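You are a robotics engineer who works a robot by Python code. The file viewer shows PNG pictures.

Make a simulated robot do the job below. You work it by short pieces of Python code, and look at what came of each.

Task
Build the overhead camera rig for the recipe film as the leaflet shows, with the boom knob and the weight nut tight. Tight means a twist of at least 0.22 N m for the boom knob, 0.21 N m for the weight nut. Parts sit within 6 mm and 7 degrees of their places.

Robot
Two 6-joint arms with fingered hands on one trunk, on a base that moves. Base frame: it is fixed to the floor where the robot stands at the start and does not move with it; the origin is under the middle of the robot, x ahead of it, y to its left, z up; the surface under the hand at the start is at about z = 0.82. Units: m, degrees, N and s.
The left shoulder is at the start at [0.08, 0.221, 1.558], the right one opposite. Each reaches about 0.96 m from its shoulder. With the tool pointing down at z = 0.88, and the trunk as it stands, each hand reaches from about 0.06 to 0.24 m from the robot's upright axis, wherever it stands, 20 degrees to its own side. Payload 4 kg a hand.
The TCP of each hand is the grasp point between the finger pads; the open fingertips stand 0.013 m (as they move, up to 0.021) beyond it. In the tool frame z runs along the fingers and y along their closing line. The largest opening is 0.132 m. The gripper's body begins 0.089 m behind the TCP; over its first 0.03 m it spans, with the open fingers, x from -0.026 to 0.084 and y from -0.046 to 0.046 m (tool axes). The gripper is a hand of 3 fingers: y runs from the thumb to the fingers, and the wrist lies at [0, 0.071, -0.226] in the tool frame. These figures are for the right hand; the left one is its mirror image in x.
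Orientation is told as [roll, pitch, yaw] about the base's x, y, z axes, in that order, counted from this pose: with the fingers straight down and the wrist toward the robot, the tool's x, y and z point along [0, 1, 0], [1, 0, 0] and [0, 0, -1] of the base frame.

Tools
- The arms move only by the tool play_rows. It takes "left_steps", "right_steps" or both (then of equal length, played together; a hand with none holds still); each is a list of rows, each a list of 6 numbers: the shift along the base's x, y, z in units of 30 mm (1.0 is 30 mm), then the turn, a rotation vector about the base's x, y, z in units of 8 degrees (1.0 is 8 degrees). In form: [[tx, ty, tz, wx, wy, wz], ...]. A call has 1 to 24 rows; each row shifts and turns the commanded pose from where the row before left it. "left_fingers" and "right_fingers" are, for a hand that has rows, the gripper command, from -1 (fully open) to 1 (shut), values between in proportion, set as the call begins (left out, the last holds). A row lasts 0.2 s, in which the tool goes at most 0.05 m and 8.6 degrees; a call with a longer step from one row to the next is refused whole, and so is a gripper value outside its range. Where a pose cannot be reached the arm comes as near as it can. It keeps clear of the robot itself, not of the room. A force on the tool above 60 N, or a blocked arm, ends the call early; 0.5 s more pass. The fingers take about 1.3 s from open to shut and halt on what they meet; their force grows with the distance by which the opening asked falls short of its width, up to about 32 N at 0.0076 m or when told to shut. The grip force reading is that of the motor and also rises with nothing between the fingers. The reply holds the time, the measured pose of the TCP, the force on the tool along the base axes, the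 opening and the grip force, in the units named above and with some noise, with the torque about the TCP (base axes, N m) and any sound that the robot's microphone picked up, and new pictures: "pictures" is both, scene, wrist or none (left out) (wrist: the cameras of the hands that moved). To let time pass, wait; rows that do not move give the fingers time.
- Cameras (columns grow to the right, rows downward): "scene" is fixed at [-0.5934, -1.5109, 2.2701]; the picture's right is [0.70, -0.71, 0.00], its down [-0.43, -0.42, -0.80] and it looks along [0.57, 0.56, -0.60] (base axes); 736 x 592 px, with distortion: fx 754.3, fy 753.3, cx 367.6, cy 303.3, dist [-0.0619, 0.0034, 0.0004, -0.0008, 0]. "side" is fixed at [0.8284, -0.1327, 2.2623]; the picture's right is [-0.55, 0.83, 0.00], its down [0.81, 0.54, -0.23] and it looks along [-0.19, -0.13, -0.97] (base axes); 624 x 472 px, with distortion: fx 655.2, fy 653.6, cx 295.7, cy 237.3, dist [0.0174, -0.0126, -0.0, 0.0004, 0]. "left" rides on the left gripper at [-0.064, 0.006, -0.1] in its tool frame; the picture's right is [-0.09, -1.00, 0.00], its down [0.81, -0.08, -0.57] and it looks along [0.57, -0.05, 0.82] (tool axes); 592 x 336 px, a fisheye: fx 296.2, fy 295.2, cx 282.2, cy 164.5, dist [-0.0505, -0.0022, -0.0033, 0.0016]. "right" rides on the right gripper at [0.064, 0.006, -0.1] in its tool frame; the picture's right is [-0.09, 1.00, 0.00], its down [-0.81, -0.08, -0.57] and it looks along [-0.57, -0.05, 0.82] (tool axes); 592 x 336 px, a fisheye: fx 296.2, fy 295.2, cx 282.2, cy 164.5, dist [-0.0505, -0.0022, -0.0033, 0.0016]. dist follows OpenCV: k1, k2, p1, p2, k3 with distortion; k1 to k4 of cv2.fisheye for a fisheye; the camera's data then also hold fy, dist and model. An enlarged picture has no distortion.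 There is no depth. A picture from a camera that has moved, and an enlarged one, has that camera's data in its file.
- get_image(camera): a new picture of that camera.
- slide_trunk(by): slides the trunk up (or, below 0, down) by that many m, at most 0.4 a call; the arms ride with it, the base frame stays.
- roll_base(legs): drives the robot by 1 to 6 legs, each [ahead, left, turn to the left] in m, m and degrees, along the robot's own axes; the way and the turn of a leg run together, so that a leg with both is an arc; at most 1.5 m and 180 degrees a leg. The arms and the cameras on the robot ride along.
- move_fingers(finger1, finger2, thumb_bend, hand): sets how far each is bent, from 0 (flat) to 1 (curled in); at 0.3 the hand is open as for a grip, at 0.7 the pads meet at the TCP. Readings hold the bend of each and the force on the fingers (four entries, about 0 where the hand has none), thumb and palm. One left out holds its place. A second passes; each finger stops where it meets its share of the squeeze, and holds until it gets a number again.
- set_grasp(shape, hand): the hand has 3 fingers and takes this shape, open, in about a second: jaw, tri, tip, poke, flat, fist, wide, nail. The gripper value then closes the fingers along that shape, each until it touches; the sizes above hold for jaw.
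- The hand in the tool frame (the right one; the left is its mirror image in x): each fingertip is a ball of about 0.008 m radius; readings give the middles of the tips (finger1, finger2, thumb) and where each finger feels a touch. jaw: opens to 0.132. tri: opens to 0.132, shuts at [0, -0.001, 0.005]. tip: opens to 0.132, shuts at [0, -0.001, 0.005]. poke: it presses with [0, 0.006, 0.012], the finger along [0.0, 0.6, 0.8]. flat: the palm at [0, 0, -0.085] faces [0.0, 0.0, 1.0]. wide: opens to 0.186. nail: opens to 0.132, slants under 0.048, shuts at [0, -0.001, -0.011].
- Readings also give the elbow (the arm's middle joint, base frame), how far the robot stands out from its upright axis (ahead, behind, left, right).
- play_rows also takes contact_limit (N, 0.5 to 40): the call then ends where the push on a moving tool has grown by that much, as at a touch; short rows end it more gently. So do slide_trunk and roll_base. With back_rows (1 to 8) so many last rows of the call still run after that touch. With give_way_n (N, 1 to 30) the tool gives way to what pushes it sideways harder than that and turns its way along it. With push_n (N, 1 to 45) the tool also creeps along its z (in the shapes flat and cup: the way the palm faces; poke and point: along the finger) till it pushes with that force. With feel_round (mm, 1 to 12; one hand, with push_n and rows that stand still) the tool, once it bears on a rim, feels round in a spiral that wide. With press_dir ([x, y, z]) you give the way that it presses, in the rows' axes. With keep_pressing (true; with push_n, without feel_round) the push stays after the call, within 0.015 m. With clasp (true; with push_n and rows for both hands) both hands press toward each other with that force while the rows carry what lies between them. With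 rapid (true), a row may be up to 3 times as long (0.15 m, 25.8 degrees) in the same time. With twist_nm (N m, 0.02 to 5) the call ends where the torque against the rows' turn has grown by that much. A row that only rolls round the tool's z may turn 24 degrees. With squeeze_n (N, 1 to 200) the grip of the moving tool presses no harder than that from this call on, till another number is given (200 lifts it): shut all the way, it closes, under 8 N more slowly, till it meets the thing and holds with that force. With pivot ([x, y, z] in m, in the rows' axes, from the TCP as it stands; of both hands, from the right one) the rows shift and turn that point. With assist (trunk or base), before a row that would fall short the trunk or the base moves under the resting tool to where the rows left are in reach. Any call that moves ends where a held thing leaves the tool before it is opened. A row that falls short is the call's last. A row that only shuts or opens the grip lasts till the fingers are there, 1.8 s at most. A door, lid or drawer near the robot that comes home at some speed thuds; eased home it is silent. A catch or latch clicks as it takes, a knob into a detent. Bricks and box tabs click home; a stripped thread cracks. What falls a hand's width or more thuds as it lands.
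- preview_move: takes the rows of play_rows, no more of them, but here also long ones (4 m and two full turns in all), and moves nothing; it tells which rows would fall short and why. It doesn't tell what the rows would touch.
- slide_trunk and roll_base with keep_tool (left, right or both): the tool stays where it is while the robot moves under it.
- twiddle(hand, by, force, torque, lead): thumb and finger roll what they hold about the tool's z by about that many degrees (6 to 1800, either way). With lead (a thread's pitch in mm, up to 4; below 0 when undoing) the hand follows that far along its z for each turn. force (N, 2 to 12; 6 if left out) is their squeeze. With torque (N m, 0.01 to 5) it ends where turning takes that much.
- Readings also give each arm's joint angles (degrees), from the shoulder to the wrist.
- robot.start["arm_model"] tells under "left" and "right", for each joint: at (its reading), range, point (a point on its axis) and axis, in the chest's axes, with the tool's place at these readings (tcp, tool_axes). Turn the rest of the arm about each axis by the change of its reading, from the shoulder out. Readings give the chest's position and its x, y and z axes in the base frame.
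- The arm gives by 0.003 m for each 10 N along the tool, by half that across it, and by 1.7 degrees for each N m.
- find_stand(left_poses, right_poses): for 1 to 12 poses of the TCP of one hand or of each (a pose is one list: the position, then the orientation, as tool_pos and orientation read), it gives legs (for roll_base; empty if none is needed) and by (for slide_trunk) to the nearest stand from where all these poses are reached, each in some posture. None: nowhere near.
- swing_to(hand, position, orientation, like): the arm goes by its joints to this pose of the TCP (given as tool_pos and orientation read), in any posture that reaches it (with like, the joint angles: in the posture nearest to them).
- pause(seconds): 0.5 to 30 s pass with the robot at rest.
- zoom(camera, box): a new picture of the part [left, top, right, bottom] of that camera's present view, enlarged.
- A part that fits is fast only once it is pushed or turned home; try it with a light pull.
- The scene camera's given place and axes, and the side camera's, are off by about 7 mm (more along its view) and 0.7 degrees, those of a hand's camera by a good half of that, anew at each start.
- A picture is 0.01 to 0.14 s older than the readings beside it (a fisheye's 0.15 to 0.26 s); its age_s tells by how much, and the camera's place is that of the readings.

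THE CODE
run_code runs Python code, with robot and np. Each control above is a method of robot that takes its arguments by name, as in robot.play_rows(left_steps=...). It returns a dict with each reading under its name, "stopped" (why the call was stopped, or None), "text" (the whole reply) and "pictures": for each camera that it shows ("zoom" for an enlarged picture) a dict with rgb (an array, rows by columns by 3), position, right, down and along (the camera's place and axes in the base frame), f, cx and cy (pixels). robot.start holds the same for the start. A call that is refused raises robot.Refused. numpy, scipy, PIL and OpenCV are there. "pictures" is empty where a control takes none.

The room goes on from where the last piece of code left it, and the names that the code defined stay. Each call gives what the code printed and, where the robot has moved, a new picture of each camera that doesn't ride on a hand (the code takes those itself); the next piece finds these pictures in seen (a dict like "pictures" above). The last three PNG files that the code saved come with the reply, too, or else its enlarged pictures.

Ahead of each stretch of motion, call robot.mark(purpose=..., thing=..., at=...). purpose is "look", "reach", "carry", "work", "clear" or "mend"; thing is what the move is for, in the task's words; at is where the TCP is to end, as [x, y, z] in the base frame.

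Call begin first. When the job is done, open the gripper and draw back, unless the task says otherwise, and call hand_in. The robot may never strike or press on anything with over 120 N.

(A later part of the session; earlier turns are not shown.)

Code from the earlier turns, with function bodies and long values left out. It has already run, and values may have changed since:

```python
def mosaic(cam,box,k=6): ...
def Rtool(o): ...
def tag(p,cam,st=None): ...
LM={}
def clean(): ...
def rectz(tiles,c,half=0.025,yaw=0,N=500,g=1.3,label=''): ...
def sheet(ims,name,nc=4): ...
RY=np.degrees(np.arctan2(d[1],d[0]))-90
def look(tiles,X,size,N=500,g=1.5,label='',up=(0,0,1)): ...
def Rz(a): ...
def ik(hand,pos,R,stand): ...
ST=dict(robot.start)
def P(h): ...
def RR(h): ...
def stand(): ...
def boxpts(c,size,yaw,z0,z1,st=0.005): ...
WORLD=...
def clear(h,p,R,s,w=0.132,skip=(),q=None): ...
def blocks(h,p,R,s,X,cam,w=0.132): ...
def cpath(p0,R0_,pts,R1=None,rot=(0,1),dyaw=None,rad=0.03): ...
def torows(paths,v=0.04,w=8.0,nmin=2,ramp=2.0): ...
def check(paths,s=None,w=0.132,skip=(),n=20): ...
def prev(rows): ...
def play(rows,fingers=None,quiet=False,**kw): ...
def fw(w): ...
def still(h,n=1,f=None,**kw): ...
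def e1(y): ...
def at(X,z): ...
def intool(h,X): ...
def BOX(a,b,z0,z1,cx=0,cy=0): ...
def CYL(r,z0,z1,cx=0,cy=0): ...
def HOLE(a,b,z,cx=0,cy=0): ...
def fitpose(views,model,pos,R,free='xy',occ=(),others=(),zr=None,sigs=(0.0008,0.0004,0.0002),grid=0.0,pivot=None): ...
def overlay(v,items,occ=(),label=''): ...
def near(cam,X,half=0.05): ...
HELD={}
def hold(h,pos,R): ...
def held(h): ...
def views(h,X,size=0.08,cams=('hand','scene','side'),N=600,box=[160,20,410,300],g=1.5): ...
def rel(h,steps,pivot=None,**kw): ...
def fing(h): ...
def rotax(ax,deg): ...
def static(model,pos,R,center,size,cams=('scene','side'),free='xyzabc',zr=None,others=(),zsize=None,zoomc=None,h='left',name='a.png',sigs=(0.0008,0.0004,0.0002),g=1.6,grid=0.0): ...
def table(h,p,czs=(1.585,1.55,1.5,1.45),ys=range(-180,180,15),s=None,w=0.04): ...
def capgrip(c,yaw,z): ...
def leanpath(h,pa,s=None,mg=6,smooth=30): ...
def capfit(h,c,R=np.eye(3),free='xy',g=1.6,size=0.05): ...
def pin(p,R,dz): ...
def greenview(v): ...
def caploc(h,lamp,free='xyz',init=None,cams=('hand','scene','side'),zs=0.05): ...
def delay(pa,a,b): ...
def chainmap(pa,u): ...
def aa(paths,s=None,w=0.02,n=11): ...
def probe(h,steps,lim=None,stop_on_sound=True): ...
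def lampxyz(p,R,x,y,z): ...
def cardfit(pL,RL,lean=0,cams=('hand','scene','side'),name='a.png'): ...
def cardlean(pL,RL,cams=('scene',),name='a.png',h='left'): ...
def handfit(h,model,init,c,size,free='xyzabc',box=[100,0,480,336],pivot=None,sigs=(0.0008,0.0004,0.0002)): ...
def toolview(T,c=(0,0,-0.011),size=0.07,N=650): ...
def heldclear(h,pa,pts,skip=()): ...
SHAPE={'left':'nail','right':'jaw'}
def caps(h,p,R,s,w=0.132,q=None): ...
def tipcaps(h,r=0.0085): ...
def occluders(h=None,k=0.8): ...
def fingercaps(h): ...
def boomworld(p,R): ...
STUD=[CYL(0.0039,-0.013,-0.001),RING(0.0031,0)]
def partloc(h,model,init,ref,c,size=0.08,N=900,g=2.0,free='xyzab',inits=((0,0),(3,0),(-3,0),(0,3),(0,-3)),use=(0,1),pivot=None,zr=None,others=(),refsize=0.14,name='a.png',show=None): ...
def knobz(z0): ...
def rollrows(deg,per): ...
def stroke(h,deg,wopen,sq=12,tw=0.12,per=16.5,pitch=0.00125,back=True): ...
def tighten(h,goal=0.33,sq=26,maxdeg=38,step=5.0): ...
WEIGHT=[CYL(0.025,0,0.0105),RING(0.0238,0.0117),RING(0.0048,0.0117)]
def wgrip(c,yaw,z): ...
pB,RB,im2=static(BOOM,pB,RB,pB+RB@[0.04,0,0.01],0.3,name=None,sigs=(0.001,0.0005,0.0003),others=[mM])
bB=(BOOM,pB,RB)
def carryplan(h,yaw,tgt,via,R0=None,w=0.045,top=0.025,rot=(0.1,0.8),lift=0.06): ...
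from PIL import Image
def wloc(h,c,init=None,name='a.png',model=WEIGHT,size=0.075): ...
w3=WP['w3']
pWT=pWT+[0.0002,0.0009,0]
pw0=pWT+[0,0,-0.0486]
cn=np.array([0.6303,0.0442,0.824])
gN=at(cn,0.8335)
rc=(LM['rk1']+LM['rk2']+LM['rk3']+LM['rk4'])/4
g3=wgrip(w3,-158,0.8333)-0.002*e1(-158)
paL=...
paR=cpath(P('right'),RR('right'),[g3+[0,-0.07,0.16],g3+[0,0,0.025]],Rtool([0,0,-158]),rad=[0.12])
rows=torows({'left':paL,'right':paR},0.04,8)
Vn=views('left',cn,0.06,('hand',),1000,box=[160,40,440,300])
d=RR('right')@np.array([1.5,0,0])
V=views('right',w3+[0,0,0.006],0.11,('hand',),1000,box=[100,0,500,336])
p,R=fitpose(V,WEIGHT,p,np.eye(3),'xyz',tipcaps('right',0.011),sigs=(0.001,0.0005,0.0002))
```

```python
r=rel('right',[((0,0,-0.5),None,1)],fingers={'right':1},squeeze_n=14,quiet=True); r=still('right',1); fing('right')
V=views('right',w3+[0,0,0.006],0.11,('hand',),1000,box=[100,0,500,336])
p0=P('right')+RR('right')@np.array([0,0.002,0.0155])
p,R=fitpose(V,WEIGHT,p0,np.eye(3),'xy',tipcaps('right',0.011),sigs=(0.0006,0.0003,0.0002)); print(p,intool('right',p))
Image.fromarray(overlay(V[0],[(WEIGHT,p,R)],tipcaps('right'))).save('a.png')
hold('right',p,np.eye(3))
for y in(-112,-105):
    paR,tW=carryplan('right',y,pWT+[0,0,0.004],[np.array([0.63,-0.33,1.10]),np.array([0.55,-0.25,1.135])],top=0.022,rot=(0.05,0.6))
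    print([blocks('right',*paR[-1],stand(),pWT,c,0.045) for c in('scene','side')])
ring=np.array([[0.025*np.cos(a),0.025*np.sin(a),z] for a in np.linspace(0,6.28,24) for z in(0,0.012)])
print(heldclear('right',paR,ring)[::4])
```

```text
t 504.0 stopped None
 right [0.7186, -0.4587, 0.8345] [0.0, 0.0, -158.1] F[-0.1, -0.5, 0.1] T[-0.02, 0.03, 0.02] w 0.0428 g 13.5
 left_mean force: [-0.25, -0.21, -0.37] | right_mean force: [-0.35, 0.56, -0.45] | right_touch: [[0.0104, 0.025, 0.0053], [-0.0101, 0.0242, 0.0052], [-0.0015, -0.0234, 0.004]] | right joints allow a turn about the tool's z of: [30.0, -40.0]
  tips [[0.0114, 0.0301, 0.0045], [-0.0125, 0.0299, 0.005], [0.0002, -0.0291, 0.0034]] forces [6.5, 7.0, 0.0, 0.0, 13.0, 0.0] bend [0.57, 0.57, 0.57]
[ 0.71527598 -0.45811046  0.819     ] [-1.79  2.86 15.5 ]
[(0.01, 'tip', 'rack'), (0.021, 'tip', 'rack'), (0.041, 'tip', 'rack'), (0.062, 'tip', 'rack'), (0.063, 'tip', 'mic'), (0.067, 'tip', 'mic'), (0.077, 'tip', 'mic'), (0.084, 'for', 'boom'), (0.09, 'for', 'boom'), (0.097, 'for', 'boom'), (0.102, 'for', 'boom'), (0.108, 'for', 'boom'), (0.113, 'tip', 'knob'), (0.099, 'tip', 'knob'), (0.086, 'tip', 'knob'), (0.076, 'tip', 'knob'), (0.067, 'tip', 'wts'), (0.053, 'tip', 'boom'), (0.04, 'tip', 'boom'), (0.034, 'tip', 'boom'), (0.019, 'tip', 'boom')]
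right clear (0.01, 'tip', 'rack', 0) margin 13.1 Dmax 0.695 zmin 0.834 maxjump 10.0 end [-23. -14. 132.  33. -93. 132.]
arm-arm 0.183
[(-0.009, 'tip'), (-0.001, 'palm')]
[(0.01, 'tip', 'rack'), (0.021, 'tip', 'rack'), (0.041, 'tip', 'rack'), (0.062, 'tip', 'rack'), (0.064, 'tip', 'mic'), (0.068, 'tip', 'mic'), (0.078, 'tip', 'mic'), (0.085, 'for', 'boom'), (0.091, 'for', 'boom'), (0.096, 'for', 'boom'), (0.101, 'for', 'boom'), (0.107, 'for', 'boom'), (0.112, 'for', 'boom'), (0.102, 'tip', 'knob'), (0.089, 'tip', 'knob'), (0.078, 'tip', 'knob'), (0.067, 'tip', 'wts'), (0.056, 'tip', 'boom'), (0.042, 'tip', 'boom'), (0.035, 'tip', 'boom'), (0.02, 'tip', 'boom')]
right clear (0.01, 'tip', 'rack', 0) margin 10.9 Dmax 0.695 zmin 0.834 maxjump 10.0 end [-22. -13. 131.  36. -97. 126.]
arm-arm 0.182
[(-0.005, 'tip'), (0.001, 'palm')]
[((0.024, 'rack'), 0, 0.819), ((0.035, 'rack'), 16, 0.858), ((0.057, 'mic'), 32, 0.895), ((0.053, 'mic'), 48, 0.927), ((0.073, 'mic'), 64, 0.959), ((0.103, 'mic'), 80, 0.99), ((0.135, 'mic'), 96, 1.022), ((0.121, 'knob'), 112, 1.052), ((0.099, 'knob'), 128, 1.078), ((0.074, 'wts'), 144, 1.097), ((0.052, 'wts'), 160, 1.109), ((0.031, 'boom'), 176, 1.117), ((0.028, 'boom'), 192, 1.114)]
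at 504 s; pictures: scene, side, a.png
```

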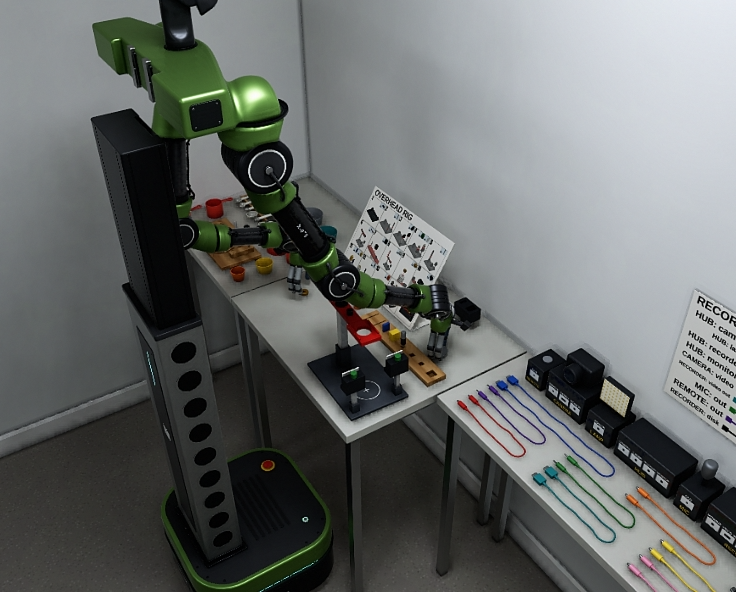

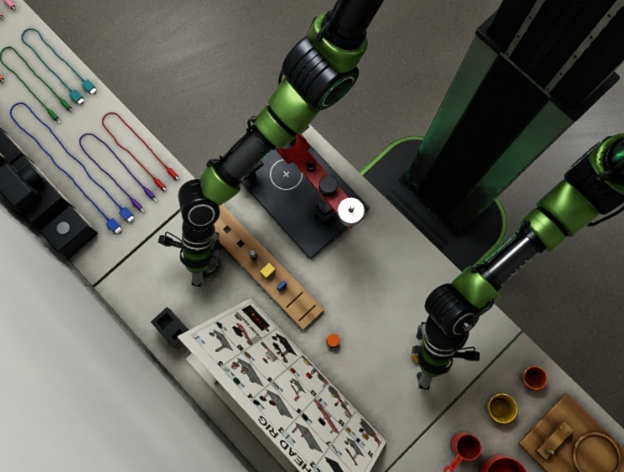

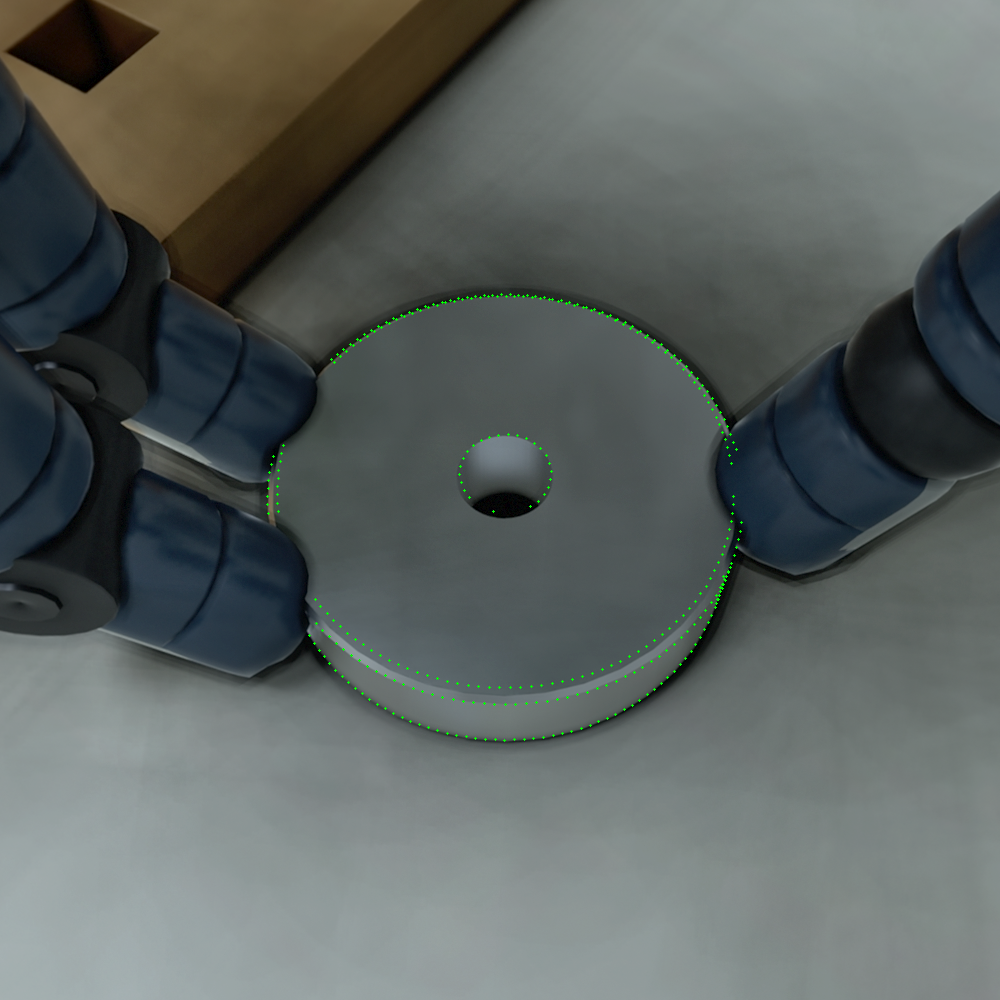

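```python
HELD['right']=(np.array([-0.001,0.0022,0.0155]),HELD['right'][1])
paR,tW=carryplan('right',-108,pWT+[0,0,0.004],[np.array([0.63,-0.33,1.10]),np.array([0.55,-0.25,1.135])],top=0.022,rot=(0.05,0.6))
robot.mark(purpose='carry',thing='weight',at=(tW-[0,0,0.029]).tolist())
rows=torows({'right':paR},0.04,8)
r=play({'right':np.vstack([rows['right'],np.zeros((3,6))])}); fing('right')
pw1=pw0+[0,0,0.0117]
p_,R_,W=partloc('right',WEIGHT,held('right'),[(WEIGHT,pw1,np.eye(3)),(WEIGHT,pw0,np.eye(3)),bB,(STUD,pWT,np.eye(3))],pWT+[0,0,-0.002],size=0.11,use=(0,1,2),N=640,name='b.png',inits=((0,0),))
print((p_-pWT)*1000)
p2,R2=wloc('right',pWT-[0,0,0.004],init=(p_,np.eye(3)),size=0.085)
```

```text
[(0.01, 'tip', 'rack'), (0.021, 'tip', 'rack'), (0.041, 'tip', 'rack'), (0.062, 'tip', 'rack'), (0.063, 'tip', 'mic'), (0.067, 'tip', 'mic'), (0.078, 'tip', 'mic'), (0.085, 'for', 'boom'), (0.091, 'for', 'boom'), (0.096, 'for', 'boom'), (0.102, 'for', 'boom'), (0.107, 'for', 'boom'), (0.113, 'for', 'boom'), (0.101, 'tip', 'knob'), (0.088, 'tip', 'knob'), (0.077, 'tip', 'knob'), (0.068, 'tip', 'knob'), (0.054, 'tip', 'boom'), (0.041, 'tip', 'boom'), (0.035, 'tip', 'boom'), (0.02, 'tip', 'boom')]
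right clear (0.01, 'tip', 'rack', 0) margin 12.6 Dmax 0.695 zmin 0.834 maxjump 10.0 end [-23. -14. 131.  35. -95. 129.]
arm-arm 0.183
t 507.9 stopped None
 right [0.5026, -0.232, 1.11] [0.3, -0.1, -108.1] F[0.3, 0.3, -1.6] T[0.04, 0.02, -0.01] w 0.0425 g 14.3
 left_mean force: [-0.15, -0.5, 0.23] | right_mean force: [-0.34, 0.7, -1.63] | right_touch: [[0.0101, 0.0238, 0.0052], [-0.0099, 0.0252, 0.005], [-0.0014, -0.0228, 0.0043]] | right joints allow a turn about the tool's z of: [40.0, -30.0]
  tips [[0.0117, 0.0293, 0.0046], [-0.0125, 0.0299, 0.005], [-0.0005, -0.0293, 0.0027]] forces [6.2, 6.7, 0.0, 0.0, 12.5, 0.1] bend [0.57, 0.57, 0.57]
anchor [1.09 0.35 0.  ]
fits [(np.float64(165.5), [0.0, 0.0, 0.0], [-1.6, -2.3, 50.0])]
part [ 0.5017 -0.2327  1.093 ] [-1.6 -2.3 50. ] in tool [-0.73  0.93 16.97]
[-0.23476373  2.30644695  1.17786017]
part [ 0.5009 -0.2328  1.0931] rel stud [-1.05  2.24  1.21] in tool [-1.49  1.25 16.94]
at 508 s; pictures: scene, side, b.png, a.png
```

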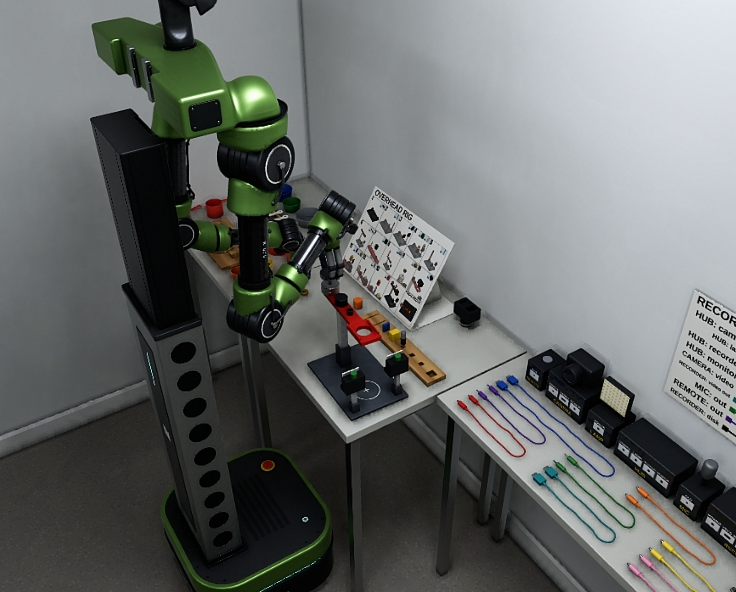

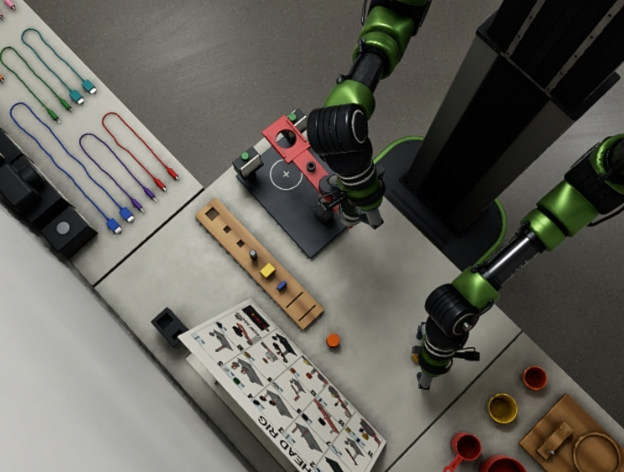

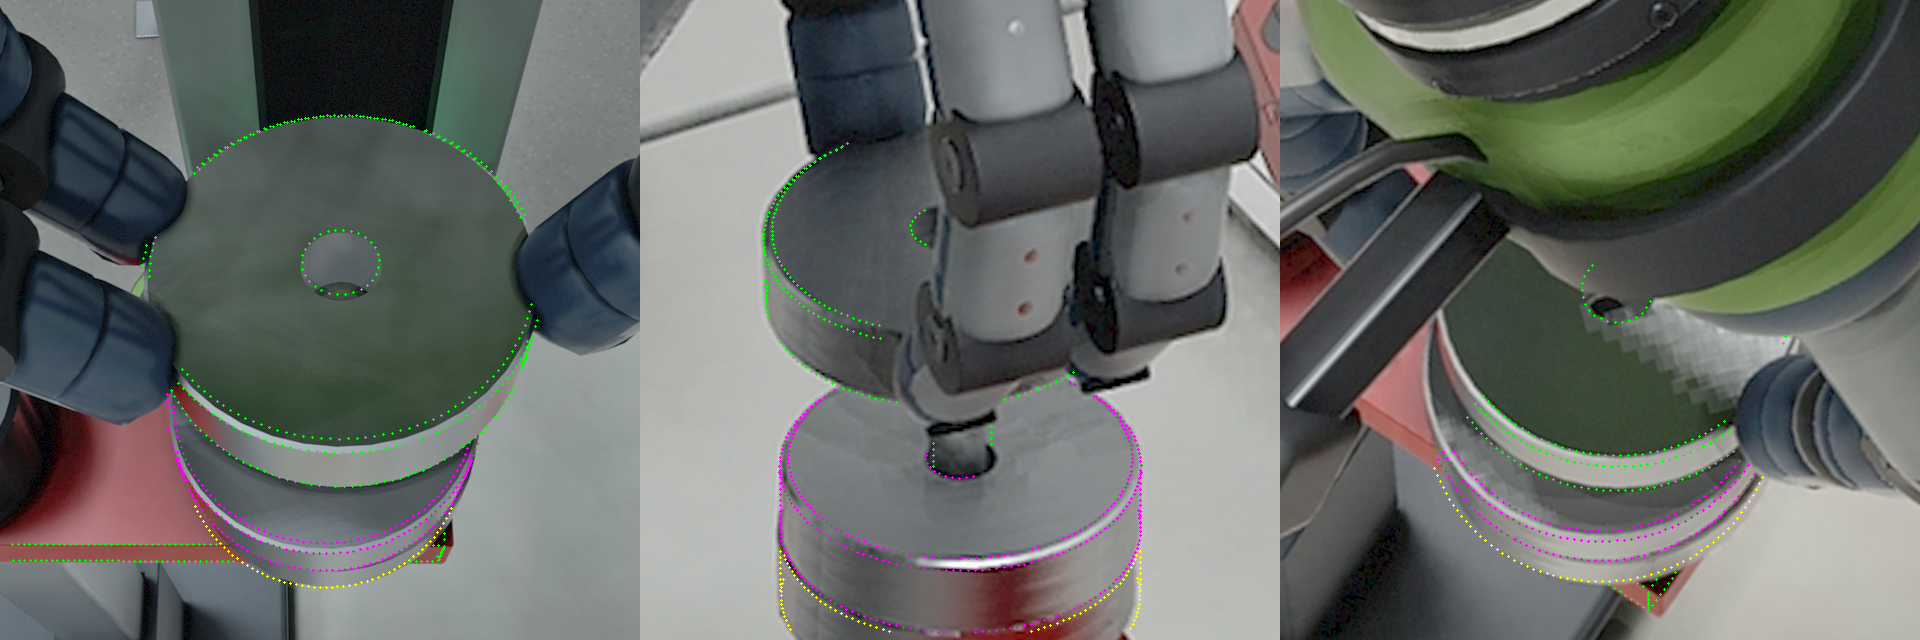

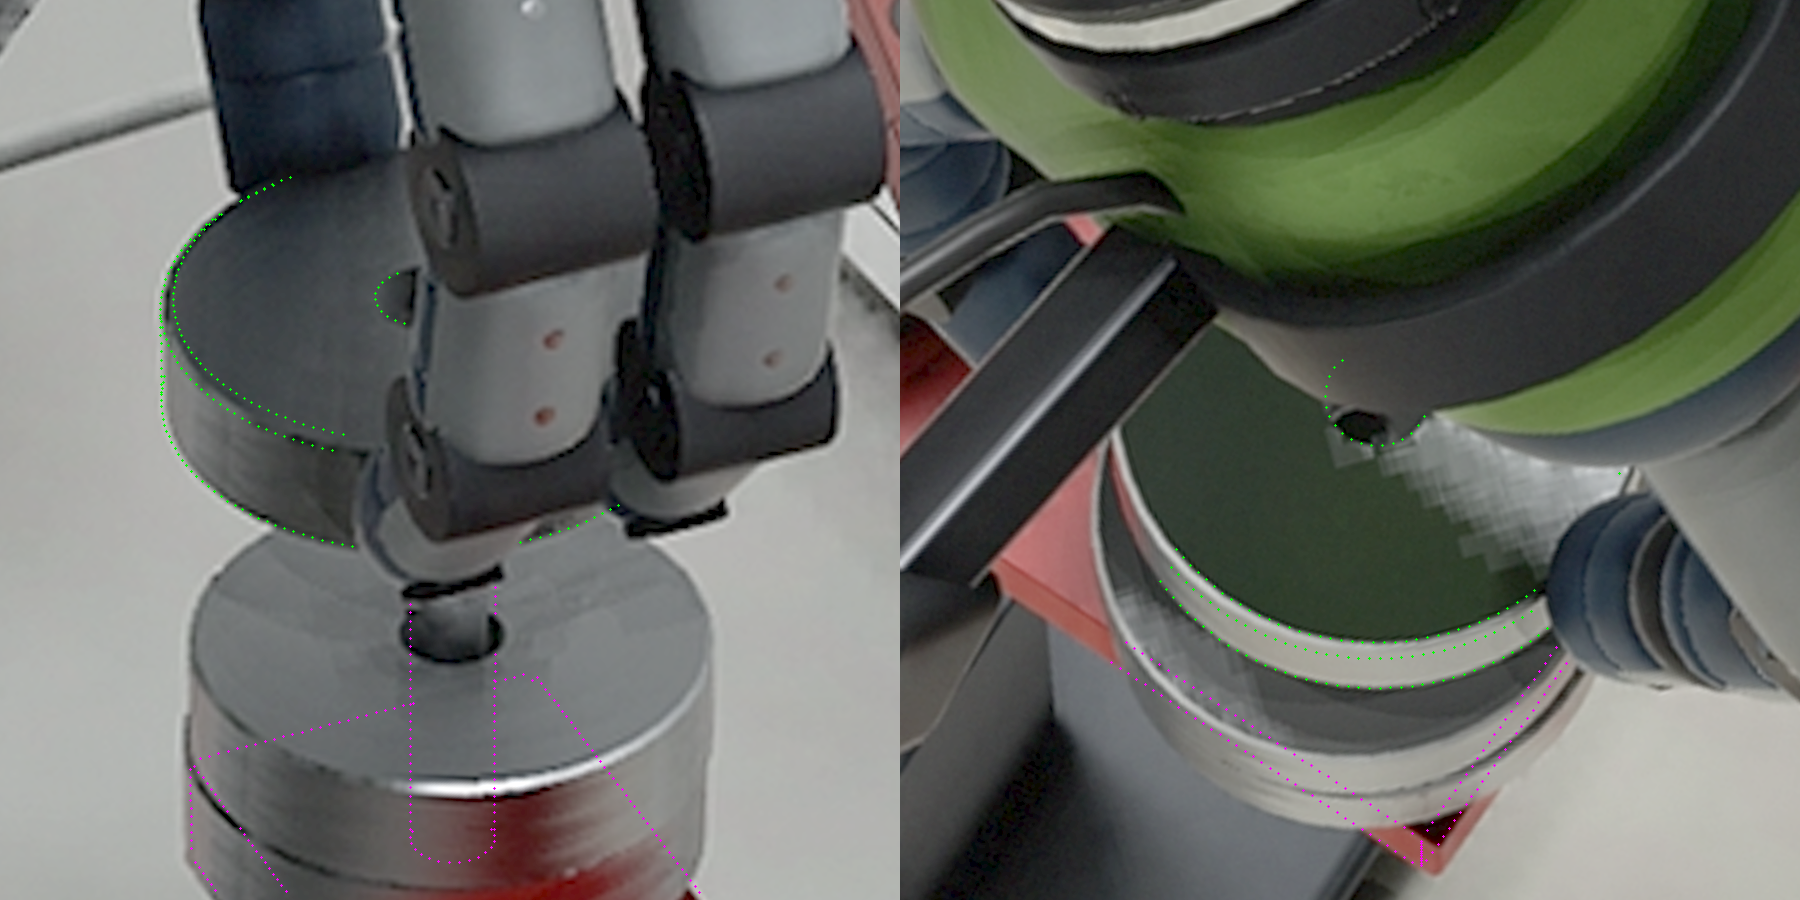

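```python
r=rel('right',[((0.6,-2.1,0),None,1),((0,0,0),None,1),((0,0,-5),None,3),((0,0,-18),None,4),((0,0,-5),None,3)],contact_limit=3.5)
p2,R2=wloc('right',pw0+[0,0,0.028],init=(pw0+[0,0,0.0234],np.eye(3)),size=0.1)
```

```text
t 510.6 stopped None
 right [0.5039, -0.2343, 1.0835] [0.3, -0.1, -108.1] F[1.1, -0.2, -1.3] T[0.01, -0.03, 0.01] w 0.0430 g 13.7
 right_touch: [[0.0094, 0.024, 0.0049], [-0.0097, 0.0255, 0.0052], [-0.001, -0.0221, 0.0038]] | right joints allow a turn about the tool's z of: [40.0, -30.0]
part [ 0.5023 -0.2347  1.0676] rel stud [  0.35   0.33 -24.22] in tool [-1.5   0.84 15.87]
at 511 s; pictures: scene, side, a.png
```

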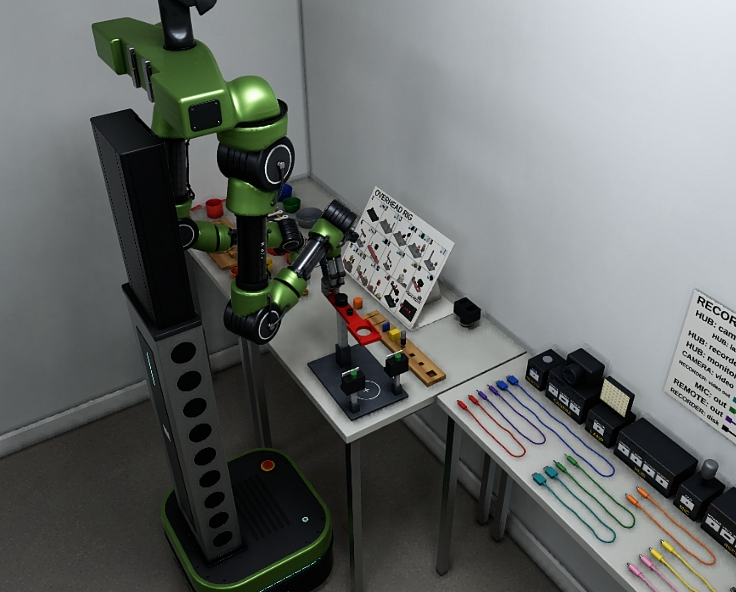

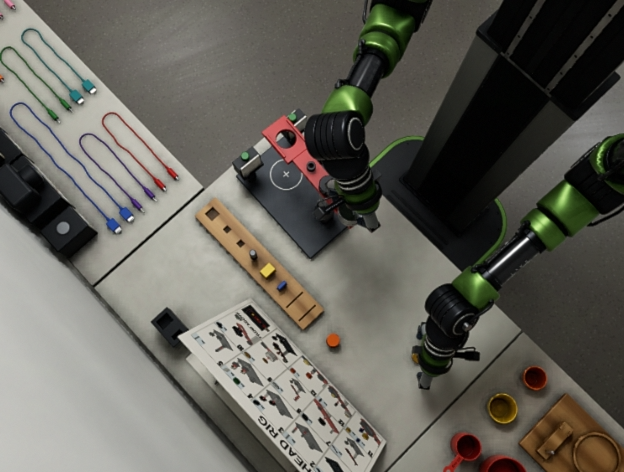

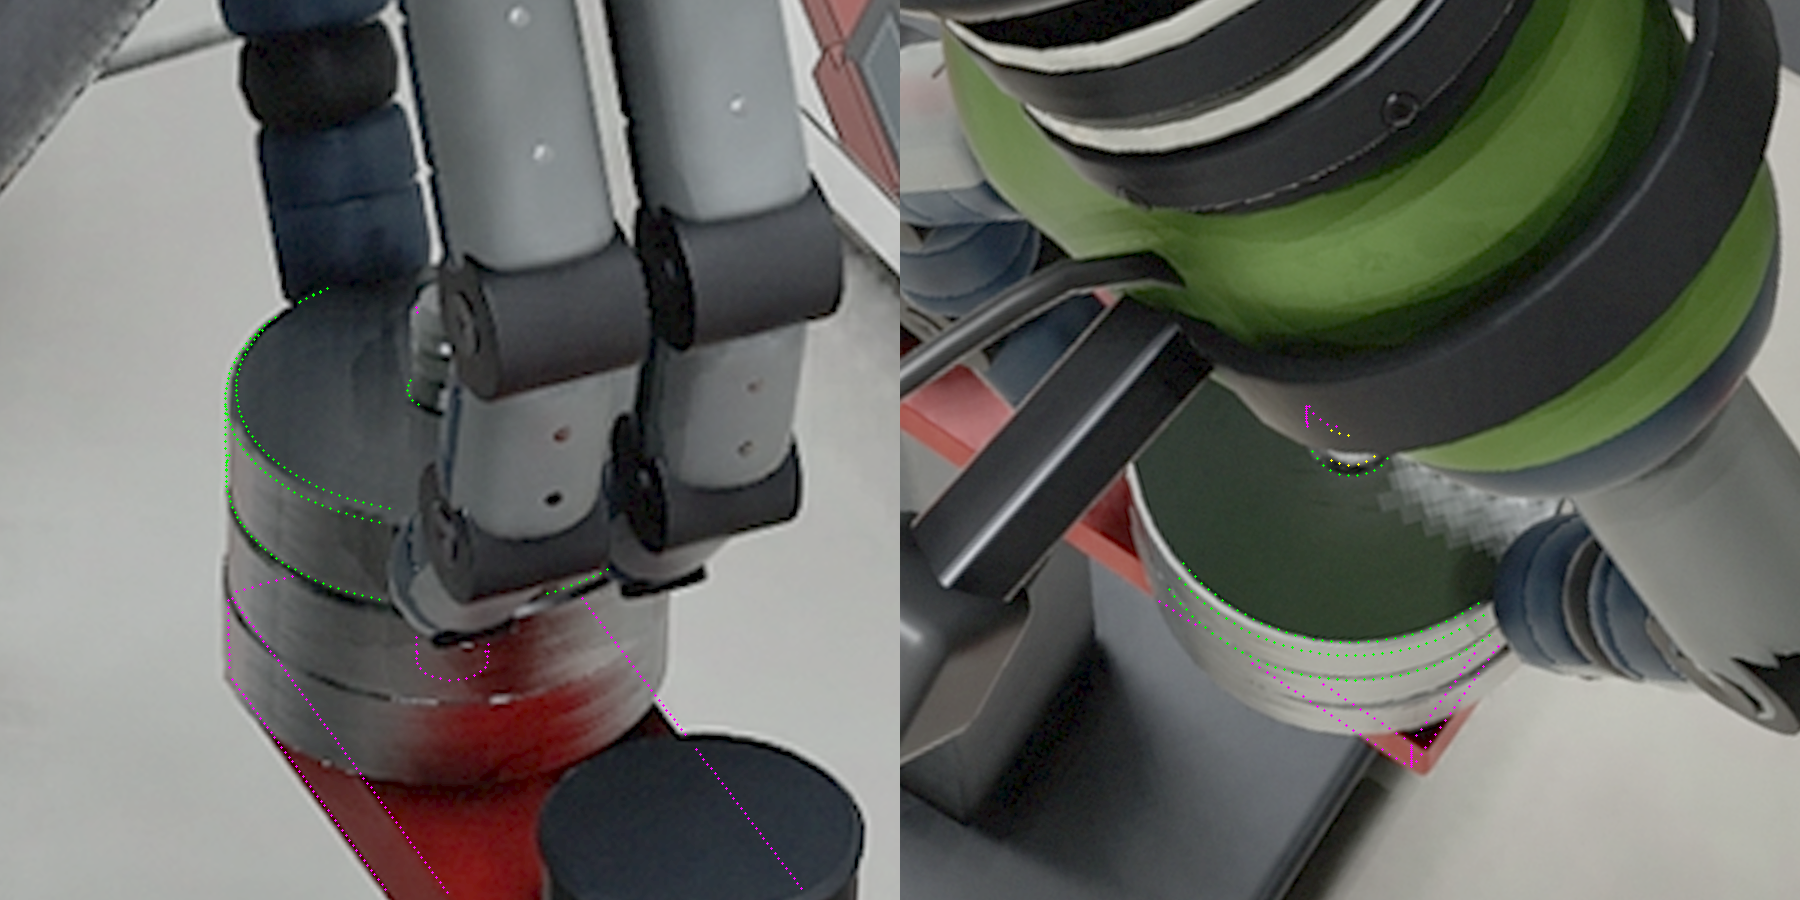

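```python
cc=np.array([0.88,-0.425,0.87])
Tc=[near(c,cc,0.07) for c in('scene','side')]
sheet([look(t,cc,0.14,900,2.2)['rgb'] for t in Tc],'a.png',2)
s=stand(); print(s)
res=[]
for x in np.arange(0.5,0.92,0.05):
  for y in np.arange(-0.8,-0.39,0.05):
    for z in np.arange(1.0,1.4,0.05):
      for yw in(-105,):
        p=np.array([x,y,z]); R=Rtool([0,0,yw]); q,m,D=ik('right',p,R,s)
        if q is None or m<8 or D>0.70: continue
        b=blocks('right',p,R,s,pWT,'scene',0.1)[0]
        if b>0.012:
            cl=clear('right',p,R,s,0.1)
            if cl[0]>0.05: res.append((round(np.linalg.norm(p-P('right'))+np.linalg.norm(p-cc),3),np.round(p,2).tolist(),b,cl,round(m)))
for r_ in sorted(res)[:12]: print(r_)
```

```text
(np.float64(0.18612782212398418), np.float64(-0.11394991188507757), np.float64(-12.362875757385297), 1.5849)
(np.float64(0.57), [0.75, -0.5, 1.0], 0.013, (0.077, 'cam', 'wall'), 22)
(np.float64(0.656), [0.75, -0.55, 1.05], 0.029, (0.067, 'cam', 'wall'), 14)
(np.float64(0.725), [0.75, -0.6, 1.05], 0.053, (0.056, 'cam', 'wall'), 15)
(np.float64(0.758), [0.75, -0.6, 1.1], 0.05, (0.056, 'cam', 'wall'), 8)
(np.float64(0.783), [0.7, -0.65, 1.0], 0.041, (0.056, 'tip', 'devices'), 13)
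(np.float64(0.801), [0.7, -0.65, 1.05], 0.03, (0.087, 'tip', 'devices'), 9)
(np.float64(0.877), [0.65, -0.7, 1.0], 0.025, (0.092, 'tip', 'devices'), 13)
(np.float64(0.979), [0.6, -0.75, 1.0], 0.018, (0.129, 'tip', 'devices'), 10)
at 511 s; pictures: a.png
```

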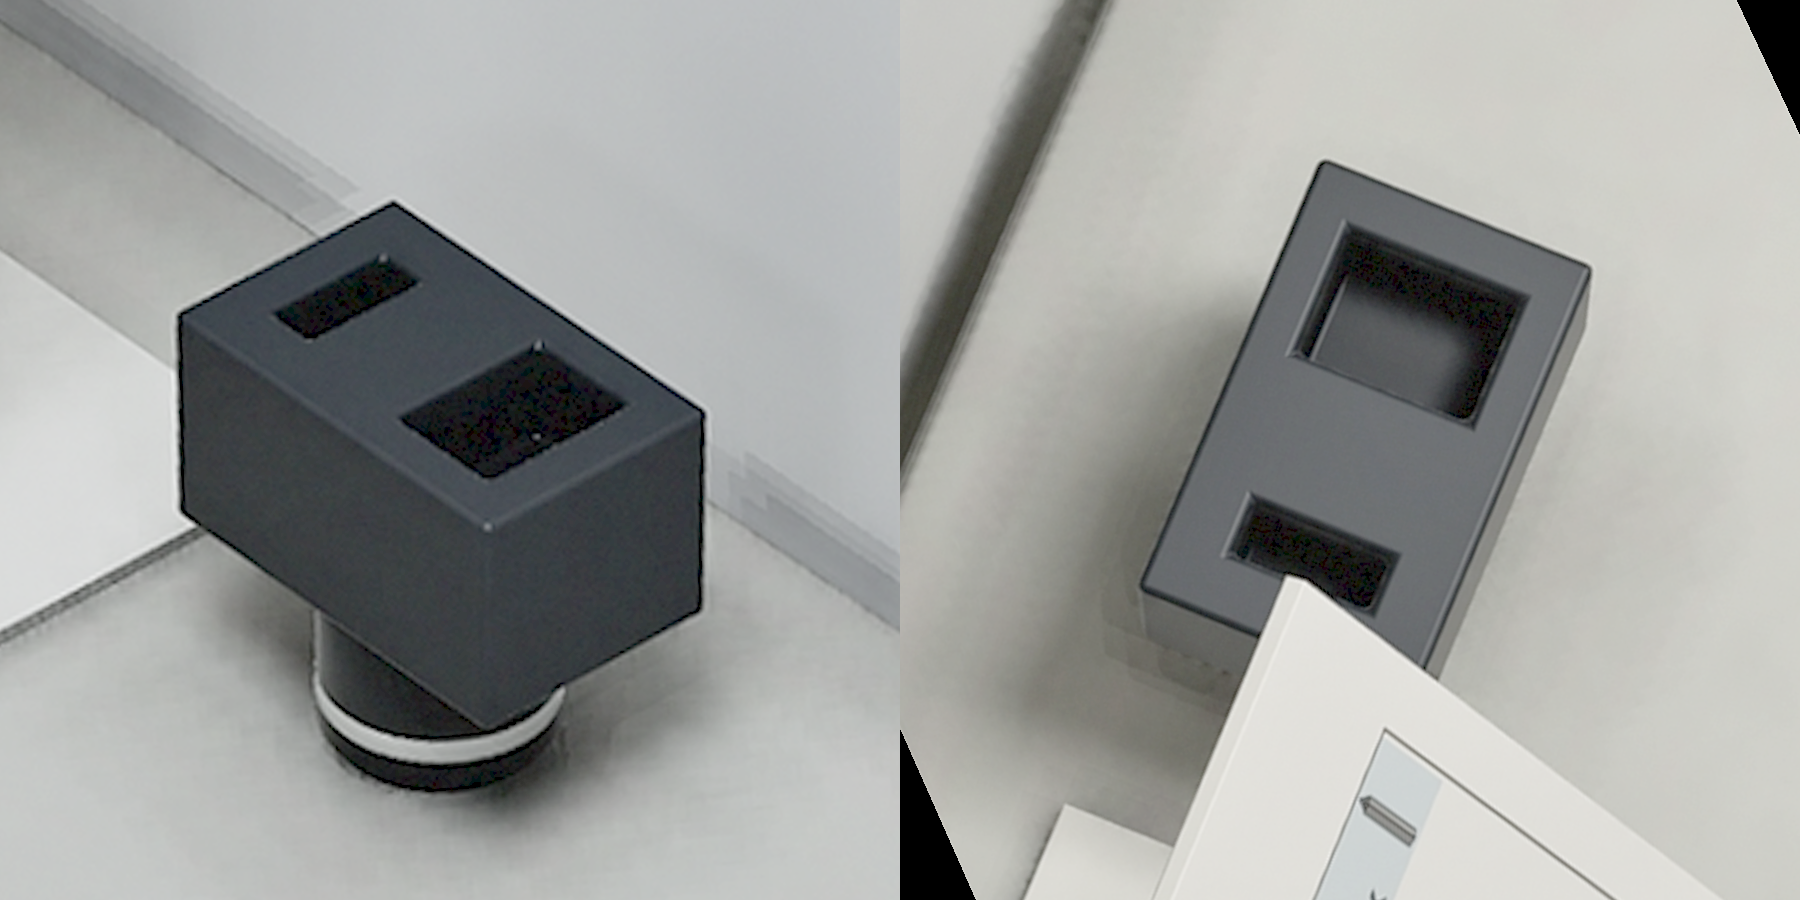

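```python
for k in('wall','leaf','cam'):
    X=WORLD[k]@Rz(RY); print(k,np.round(X.min(0),3),np.round(X.max(0),3))
CAM=[BOX(0.044,0.072,0.0,0.036),HOLE(0.031,0.023,0.036,0,-0.0175),HOLE(0.026,0.011,0.036,0,0.0215),CYL(0.019,-0.033,-0.001)]
pc,Rc,ims=static(CAM,np.array([0.88,-0.425,0.851]),Rz(RY),cc,0.12,free='xyzc',sigs=(0.002,0.001,0.0005,0.0003),g=2.2,grid=0.006,name=None)
W=views('right',cc,0.12,('scene','side'),900,g=2.2); sheet([overlay(v,[(CAM,pc,Rc)]) for v in W],'a.png',2); print(pc@Rz(RY))
```

```text
wall [ 1.   -1.2   0.82] [1.   0.48 1.48]
leaf [ 0.782 -0.168  0.817] [0.934 0.256 1.086]
cam [ 0.928 -0.265  0.816] [ 0.972 -0.193  0.886]
static [ 0.8766 -0.4253  0.854 ] [  0.    0.  -12.2]
[ 0.94670128 -0.23038404  0.85398437]
at 511 s; pictures: a.png
```

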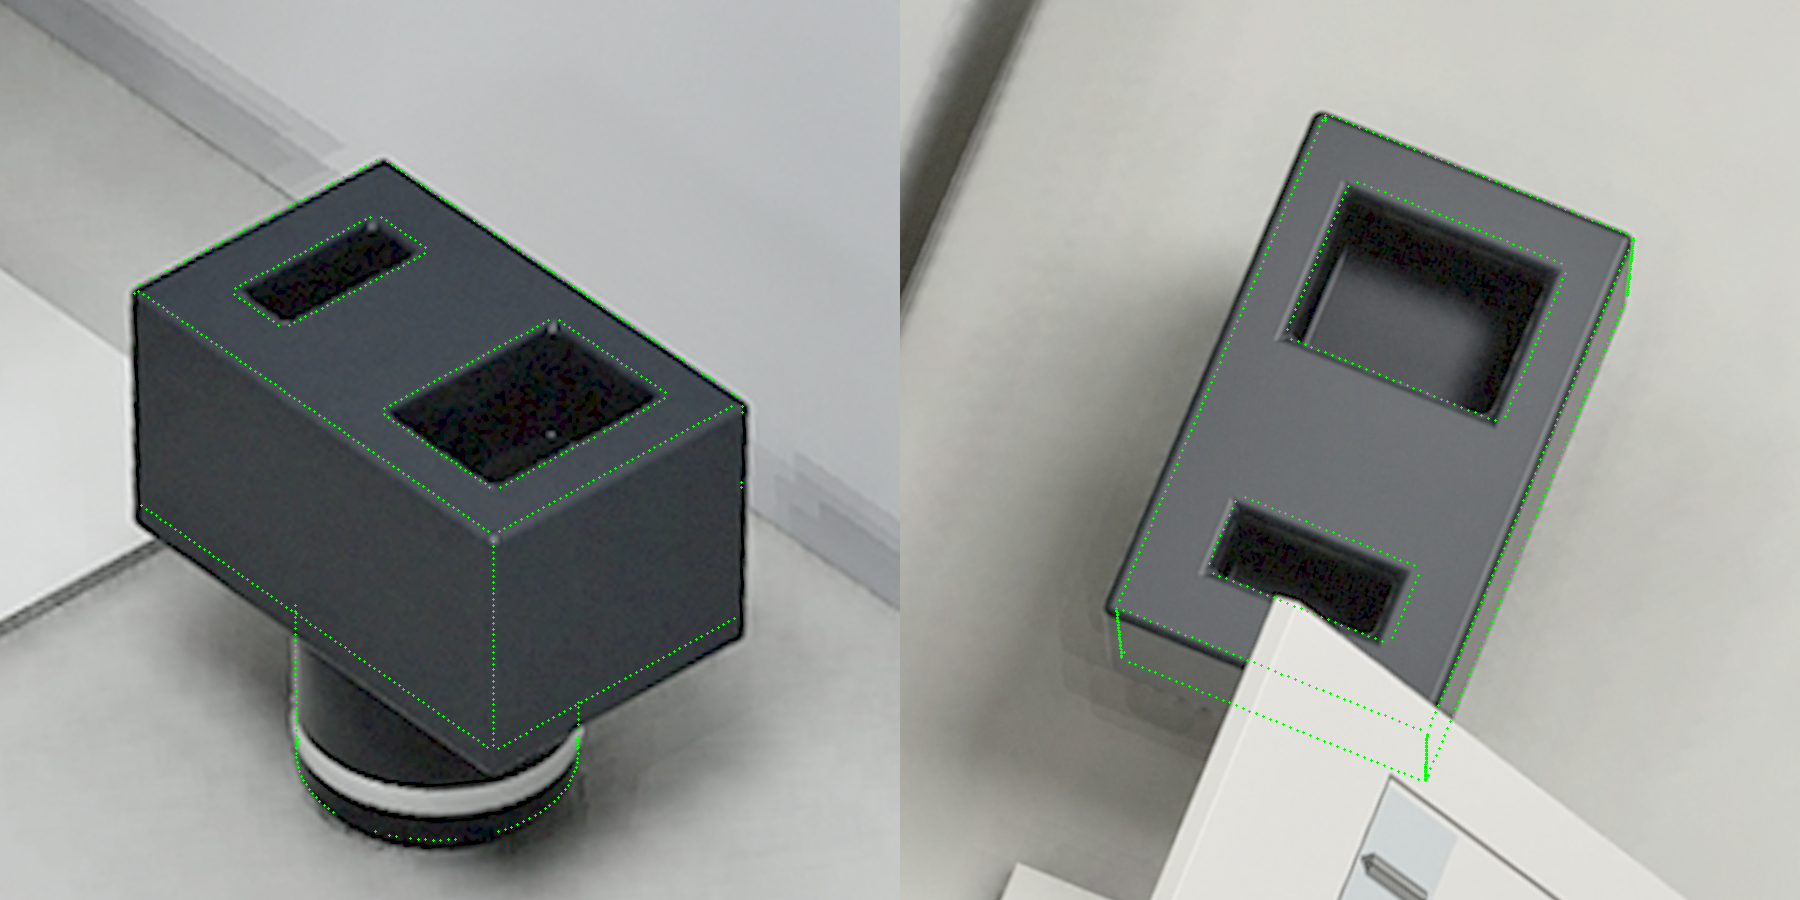

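```python
Ts=mosaic('scene',[400,300,600,592]); [tag(t,'scene') for t in Ts]; clean()
def xy(xp,yp,z): return Rz(RY)@np.array([xp,yp,z])
a=rectz(Ts,xy(1.0,-0.33,0.818),0.15,RY,900,1.6,'table level; centre x=1.0')
b=rectz(Ts,xy(1.0,-0.08,0.0),0.15,RY,900,2.0,'floor level; centre x=1.0')
sheet([a,b],'a.png',2)
```

```text
at 511 s; pictures: a.png
```

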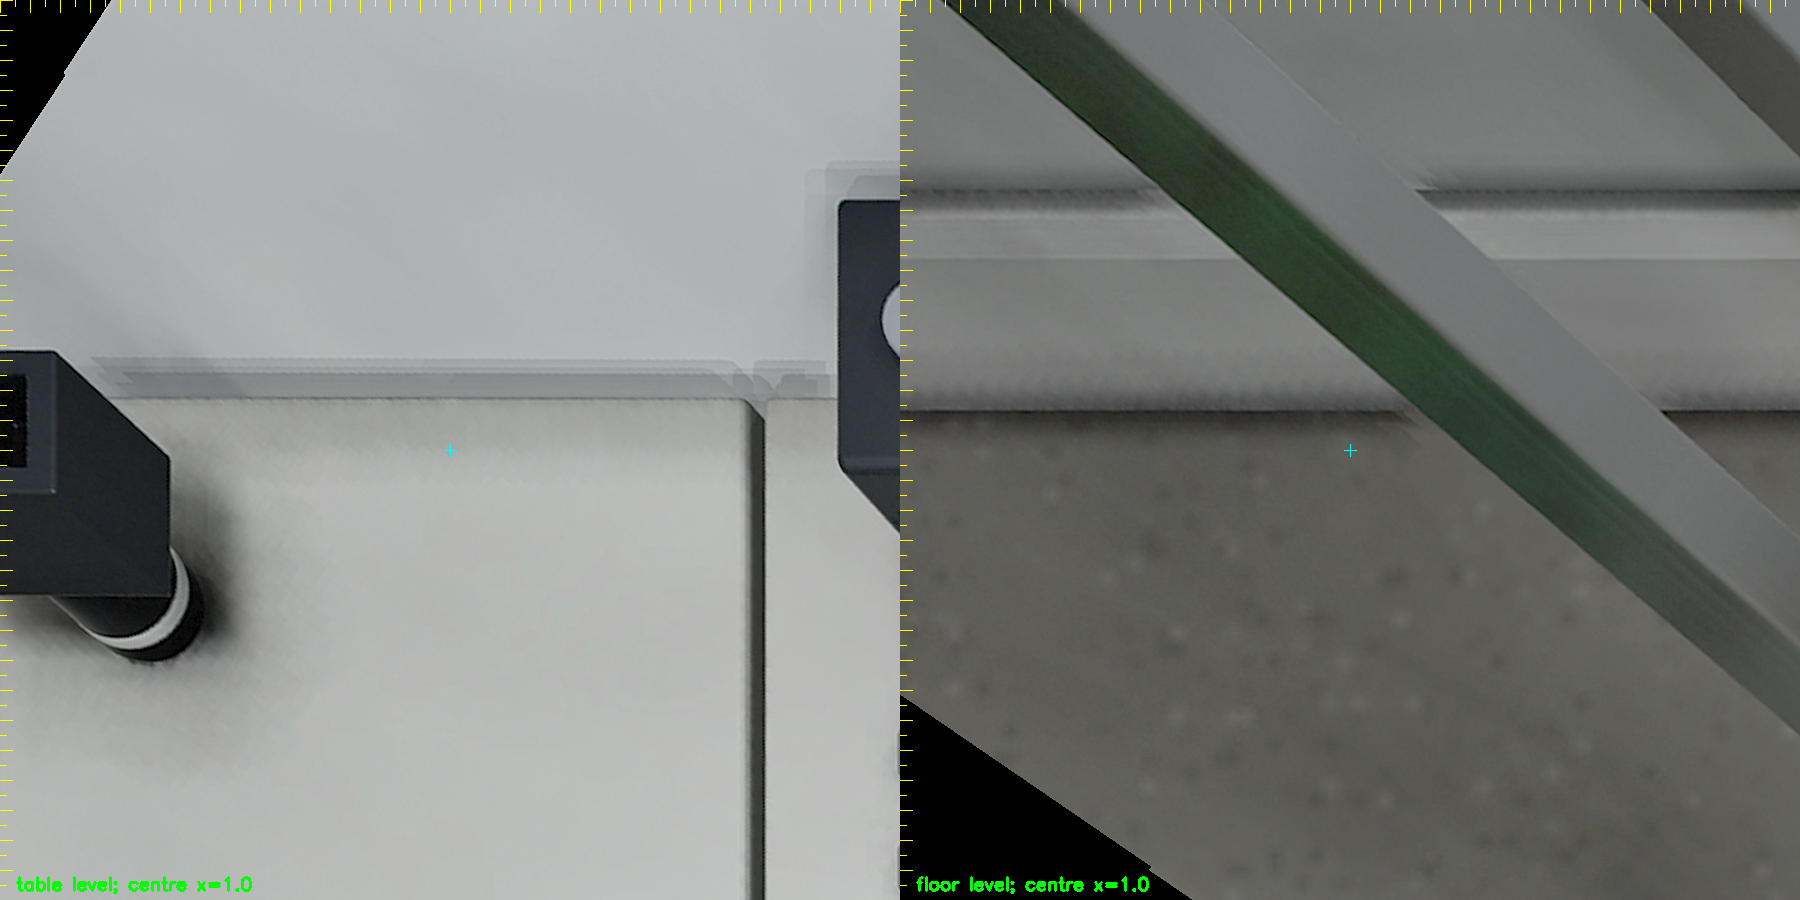

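```python
WORLD['wall']=np.array([xy(1.03,y,z) for y in np.arange(-1.2,0.5,0.01) for z in np.arange(0.82,1.5,0.01) if (-0.5<y<0.0 or (round(y*100)%3==0 and round(z*100)%3==0))])
CAM=[BOX(0.044,0.072,0.0,0.040),HOLE(0.031,0.023,0.040,0,-0.0175),HOLE(0.026,0.011,0.040,0,0.0215),CYL(0.019,-0.030,-0.001)]
pc=np.array([0.8766,-0.4253,0.848]); Rc=Rz(RY)
pH=pB+RB@np.array([0.1304,0,0.0114]); RH=Rz(-106.9-90)   # camera frame on the boom: battery end (-y) toward the mast
print(pH, (RH@[0,-1,0]), e1(-106.9))
s0=stand(); b0=np.array(s0[:2])
def camgrip(yaw,lean,dz=0.026):
    R=rotax(e1(RY+90),-lean)@Rtool([0,0,yaw]); return pc+[0,0,dz]-R@np.array([0,0,0.005]),R
def toplace(p,R): Q=RH@Rc.T; return pH+Q@(p-pc),Q@R
for yaw in(-102.2,77.8,167.8):
  for lean in(0,10,20):
    p,R=camgrip(yaw,lean); p2,R2=toplace(p,R); w=0.09 if abs(yaw)<110 else 0.06
    o1=[];o2=[]
    for dx in np.arange(-0.3,0.11,0.05):
      for cz in np.arange(1.585,1.2,-0.05):
        s=(*(b0+dx*e1(RY)[:2]),s0[2],cz)
        q,m,D=ik('right',p,R,s)
        if q is not None and m>8 and D<0.70:
            c=clear('right',p,R,s,w,skip=('cam',),q=q)
            if c[0]>0.008: o1.append((round(dx,2),round(cz,2),round(m),c))
        q,m,D=ik('right',p2,R2,s)
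        if q is not None and m>6 and D<0.70: o2.append((round(dx,2),round(cz,2),round(m)))
    print(yaw,lean,np.round(R[:,2],2),'\n  pick',[(float(a),float(b),c_,d) for a,b,c_,d in o1[:5]],'\n  place',[(float(a),float(b),c_) for a,b,c_ in o2 if b>1.5])
```

```text
[ 0.44377166 -0.42562971  1.04199125] [0.29070219 0.95681358 0.        ] [-0.29070219 -0.95681358  0.        ]
-102.2 0 [ 0.  0. -1.] 
  pick [] 
  place [(-0.3, 1.58, 10), (-0.25, 1.58, 7)]
-102.2 10 [ 0.17 -0.04 -0.98] 
  pick [(-0.0, 1.38, 19, (0.019, 'cam', 'wall')), (0.05, 1.48, 16, (0.019, 'cam', 'wall')), (0.05, 1.43, 29, (0.019, 'cam', 'wall')), (0.1, 1.54, 21, (0.019, 'cam', 'wall')), (0.1, 1.48, 34, (0.019, 'cam', 'wall'))] 
  place [(-0.3, 1.58, 7)]
-102.2 20 [ 0.33 -0.07 -0.94] 
  pick [(-0.05, 1.38, 11, (0.022, 'palm', 'leaf')), (-0.0, 1.43, 22, (0.022, 'palm', 'leaf')), (0.05, 1.54, 13, (0.022, 'palm', 'leaf')), (0.05, 1.48, 29, (0.022, 'palm', 'leaf')), (0.1, 1.58, 15, (0.022, 'palm', 'leaf'))] 
  place [(-0.3, 1.58, 7)]
77.8 0 [ 0.  0. -1.] 
  pick [] 
  place [(-0.3, 1.58, 12), (-0.3, 1.54, 6), (-0.25, 1.58, 8)]
77.8 10 [ 0.17 -0.04 -0.98] 
  pick [] 
  place [(-0.3, 1.58, 9)]
77.8 20 [ 0.33 -0.07 -0.94] 
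  pick [] 
  place [(-0.3, 1.58, 8)]
167.8 0 [ 0.  0. -1.] 
  pick [] 
  place []
167.8 10 [ 0.17 -0.04 -0.98] 
  pick [(0.1, 1.58, 12, (0.028, 'finger', 'wall'))] 
  place []
167.8 20 [ 0.33 -0.07 -0.94] 
  pick [(0.05, 1.54, 18, (0.018, 'fore', 'boom')), (0.1, 1.58, 26, (0.029, 'flange', 'leaf'))] 
  place []
at 511 s; pictures: none, as the robot has not moved
```

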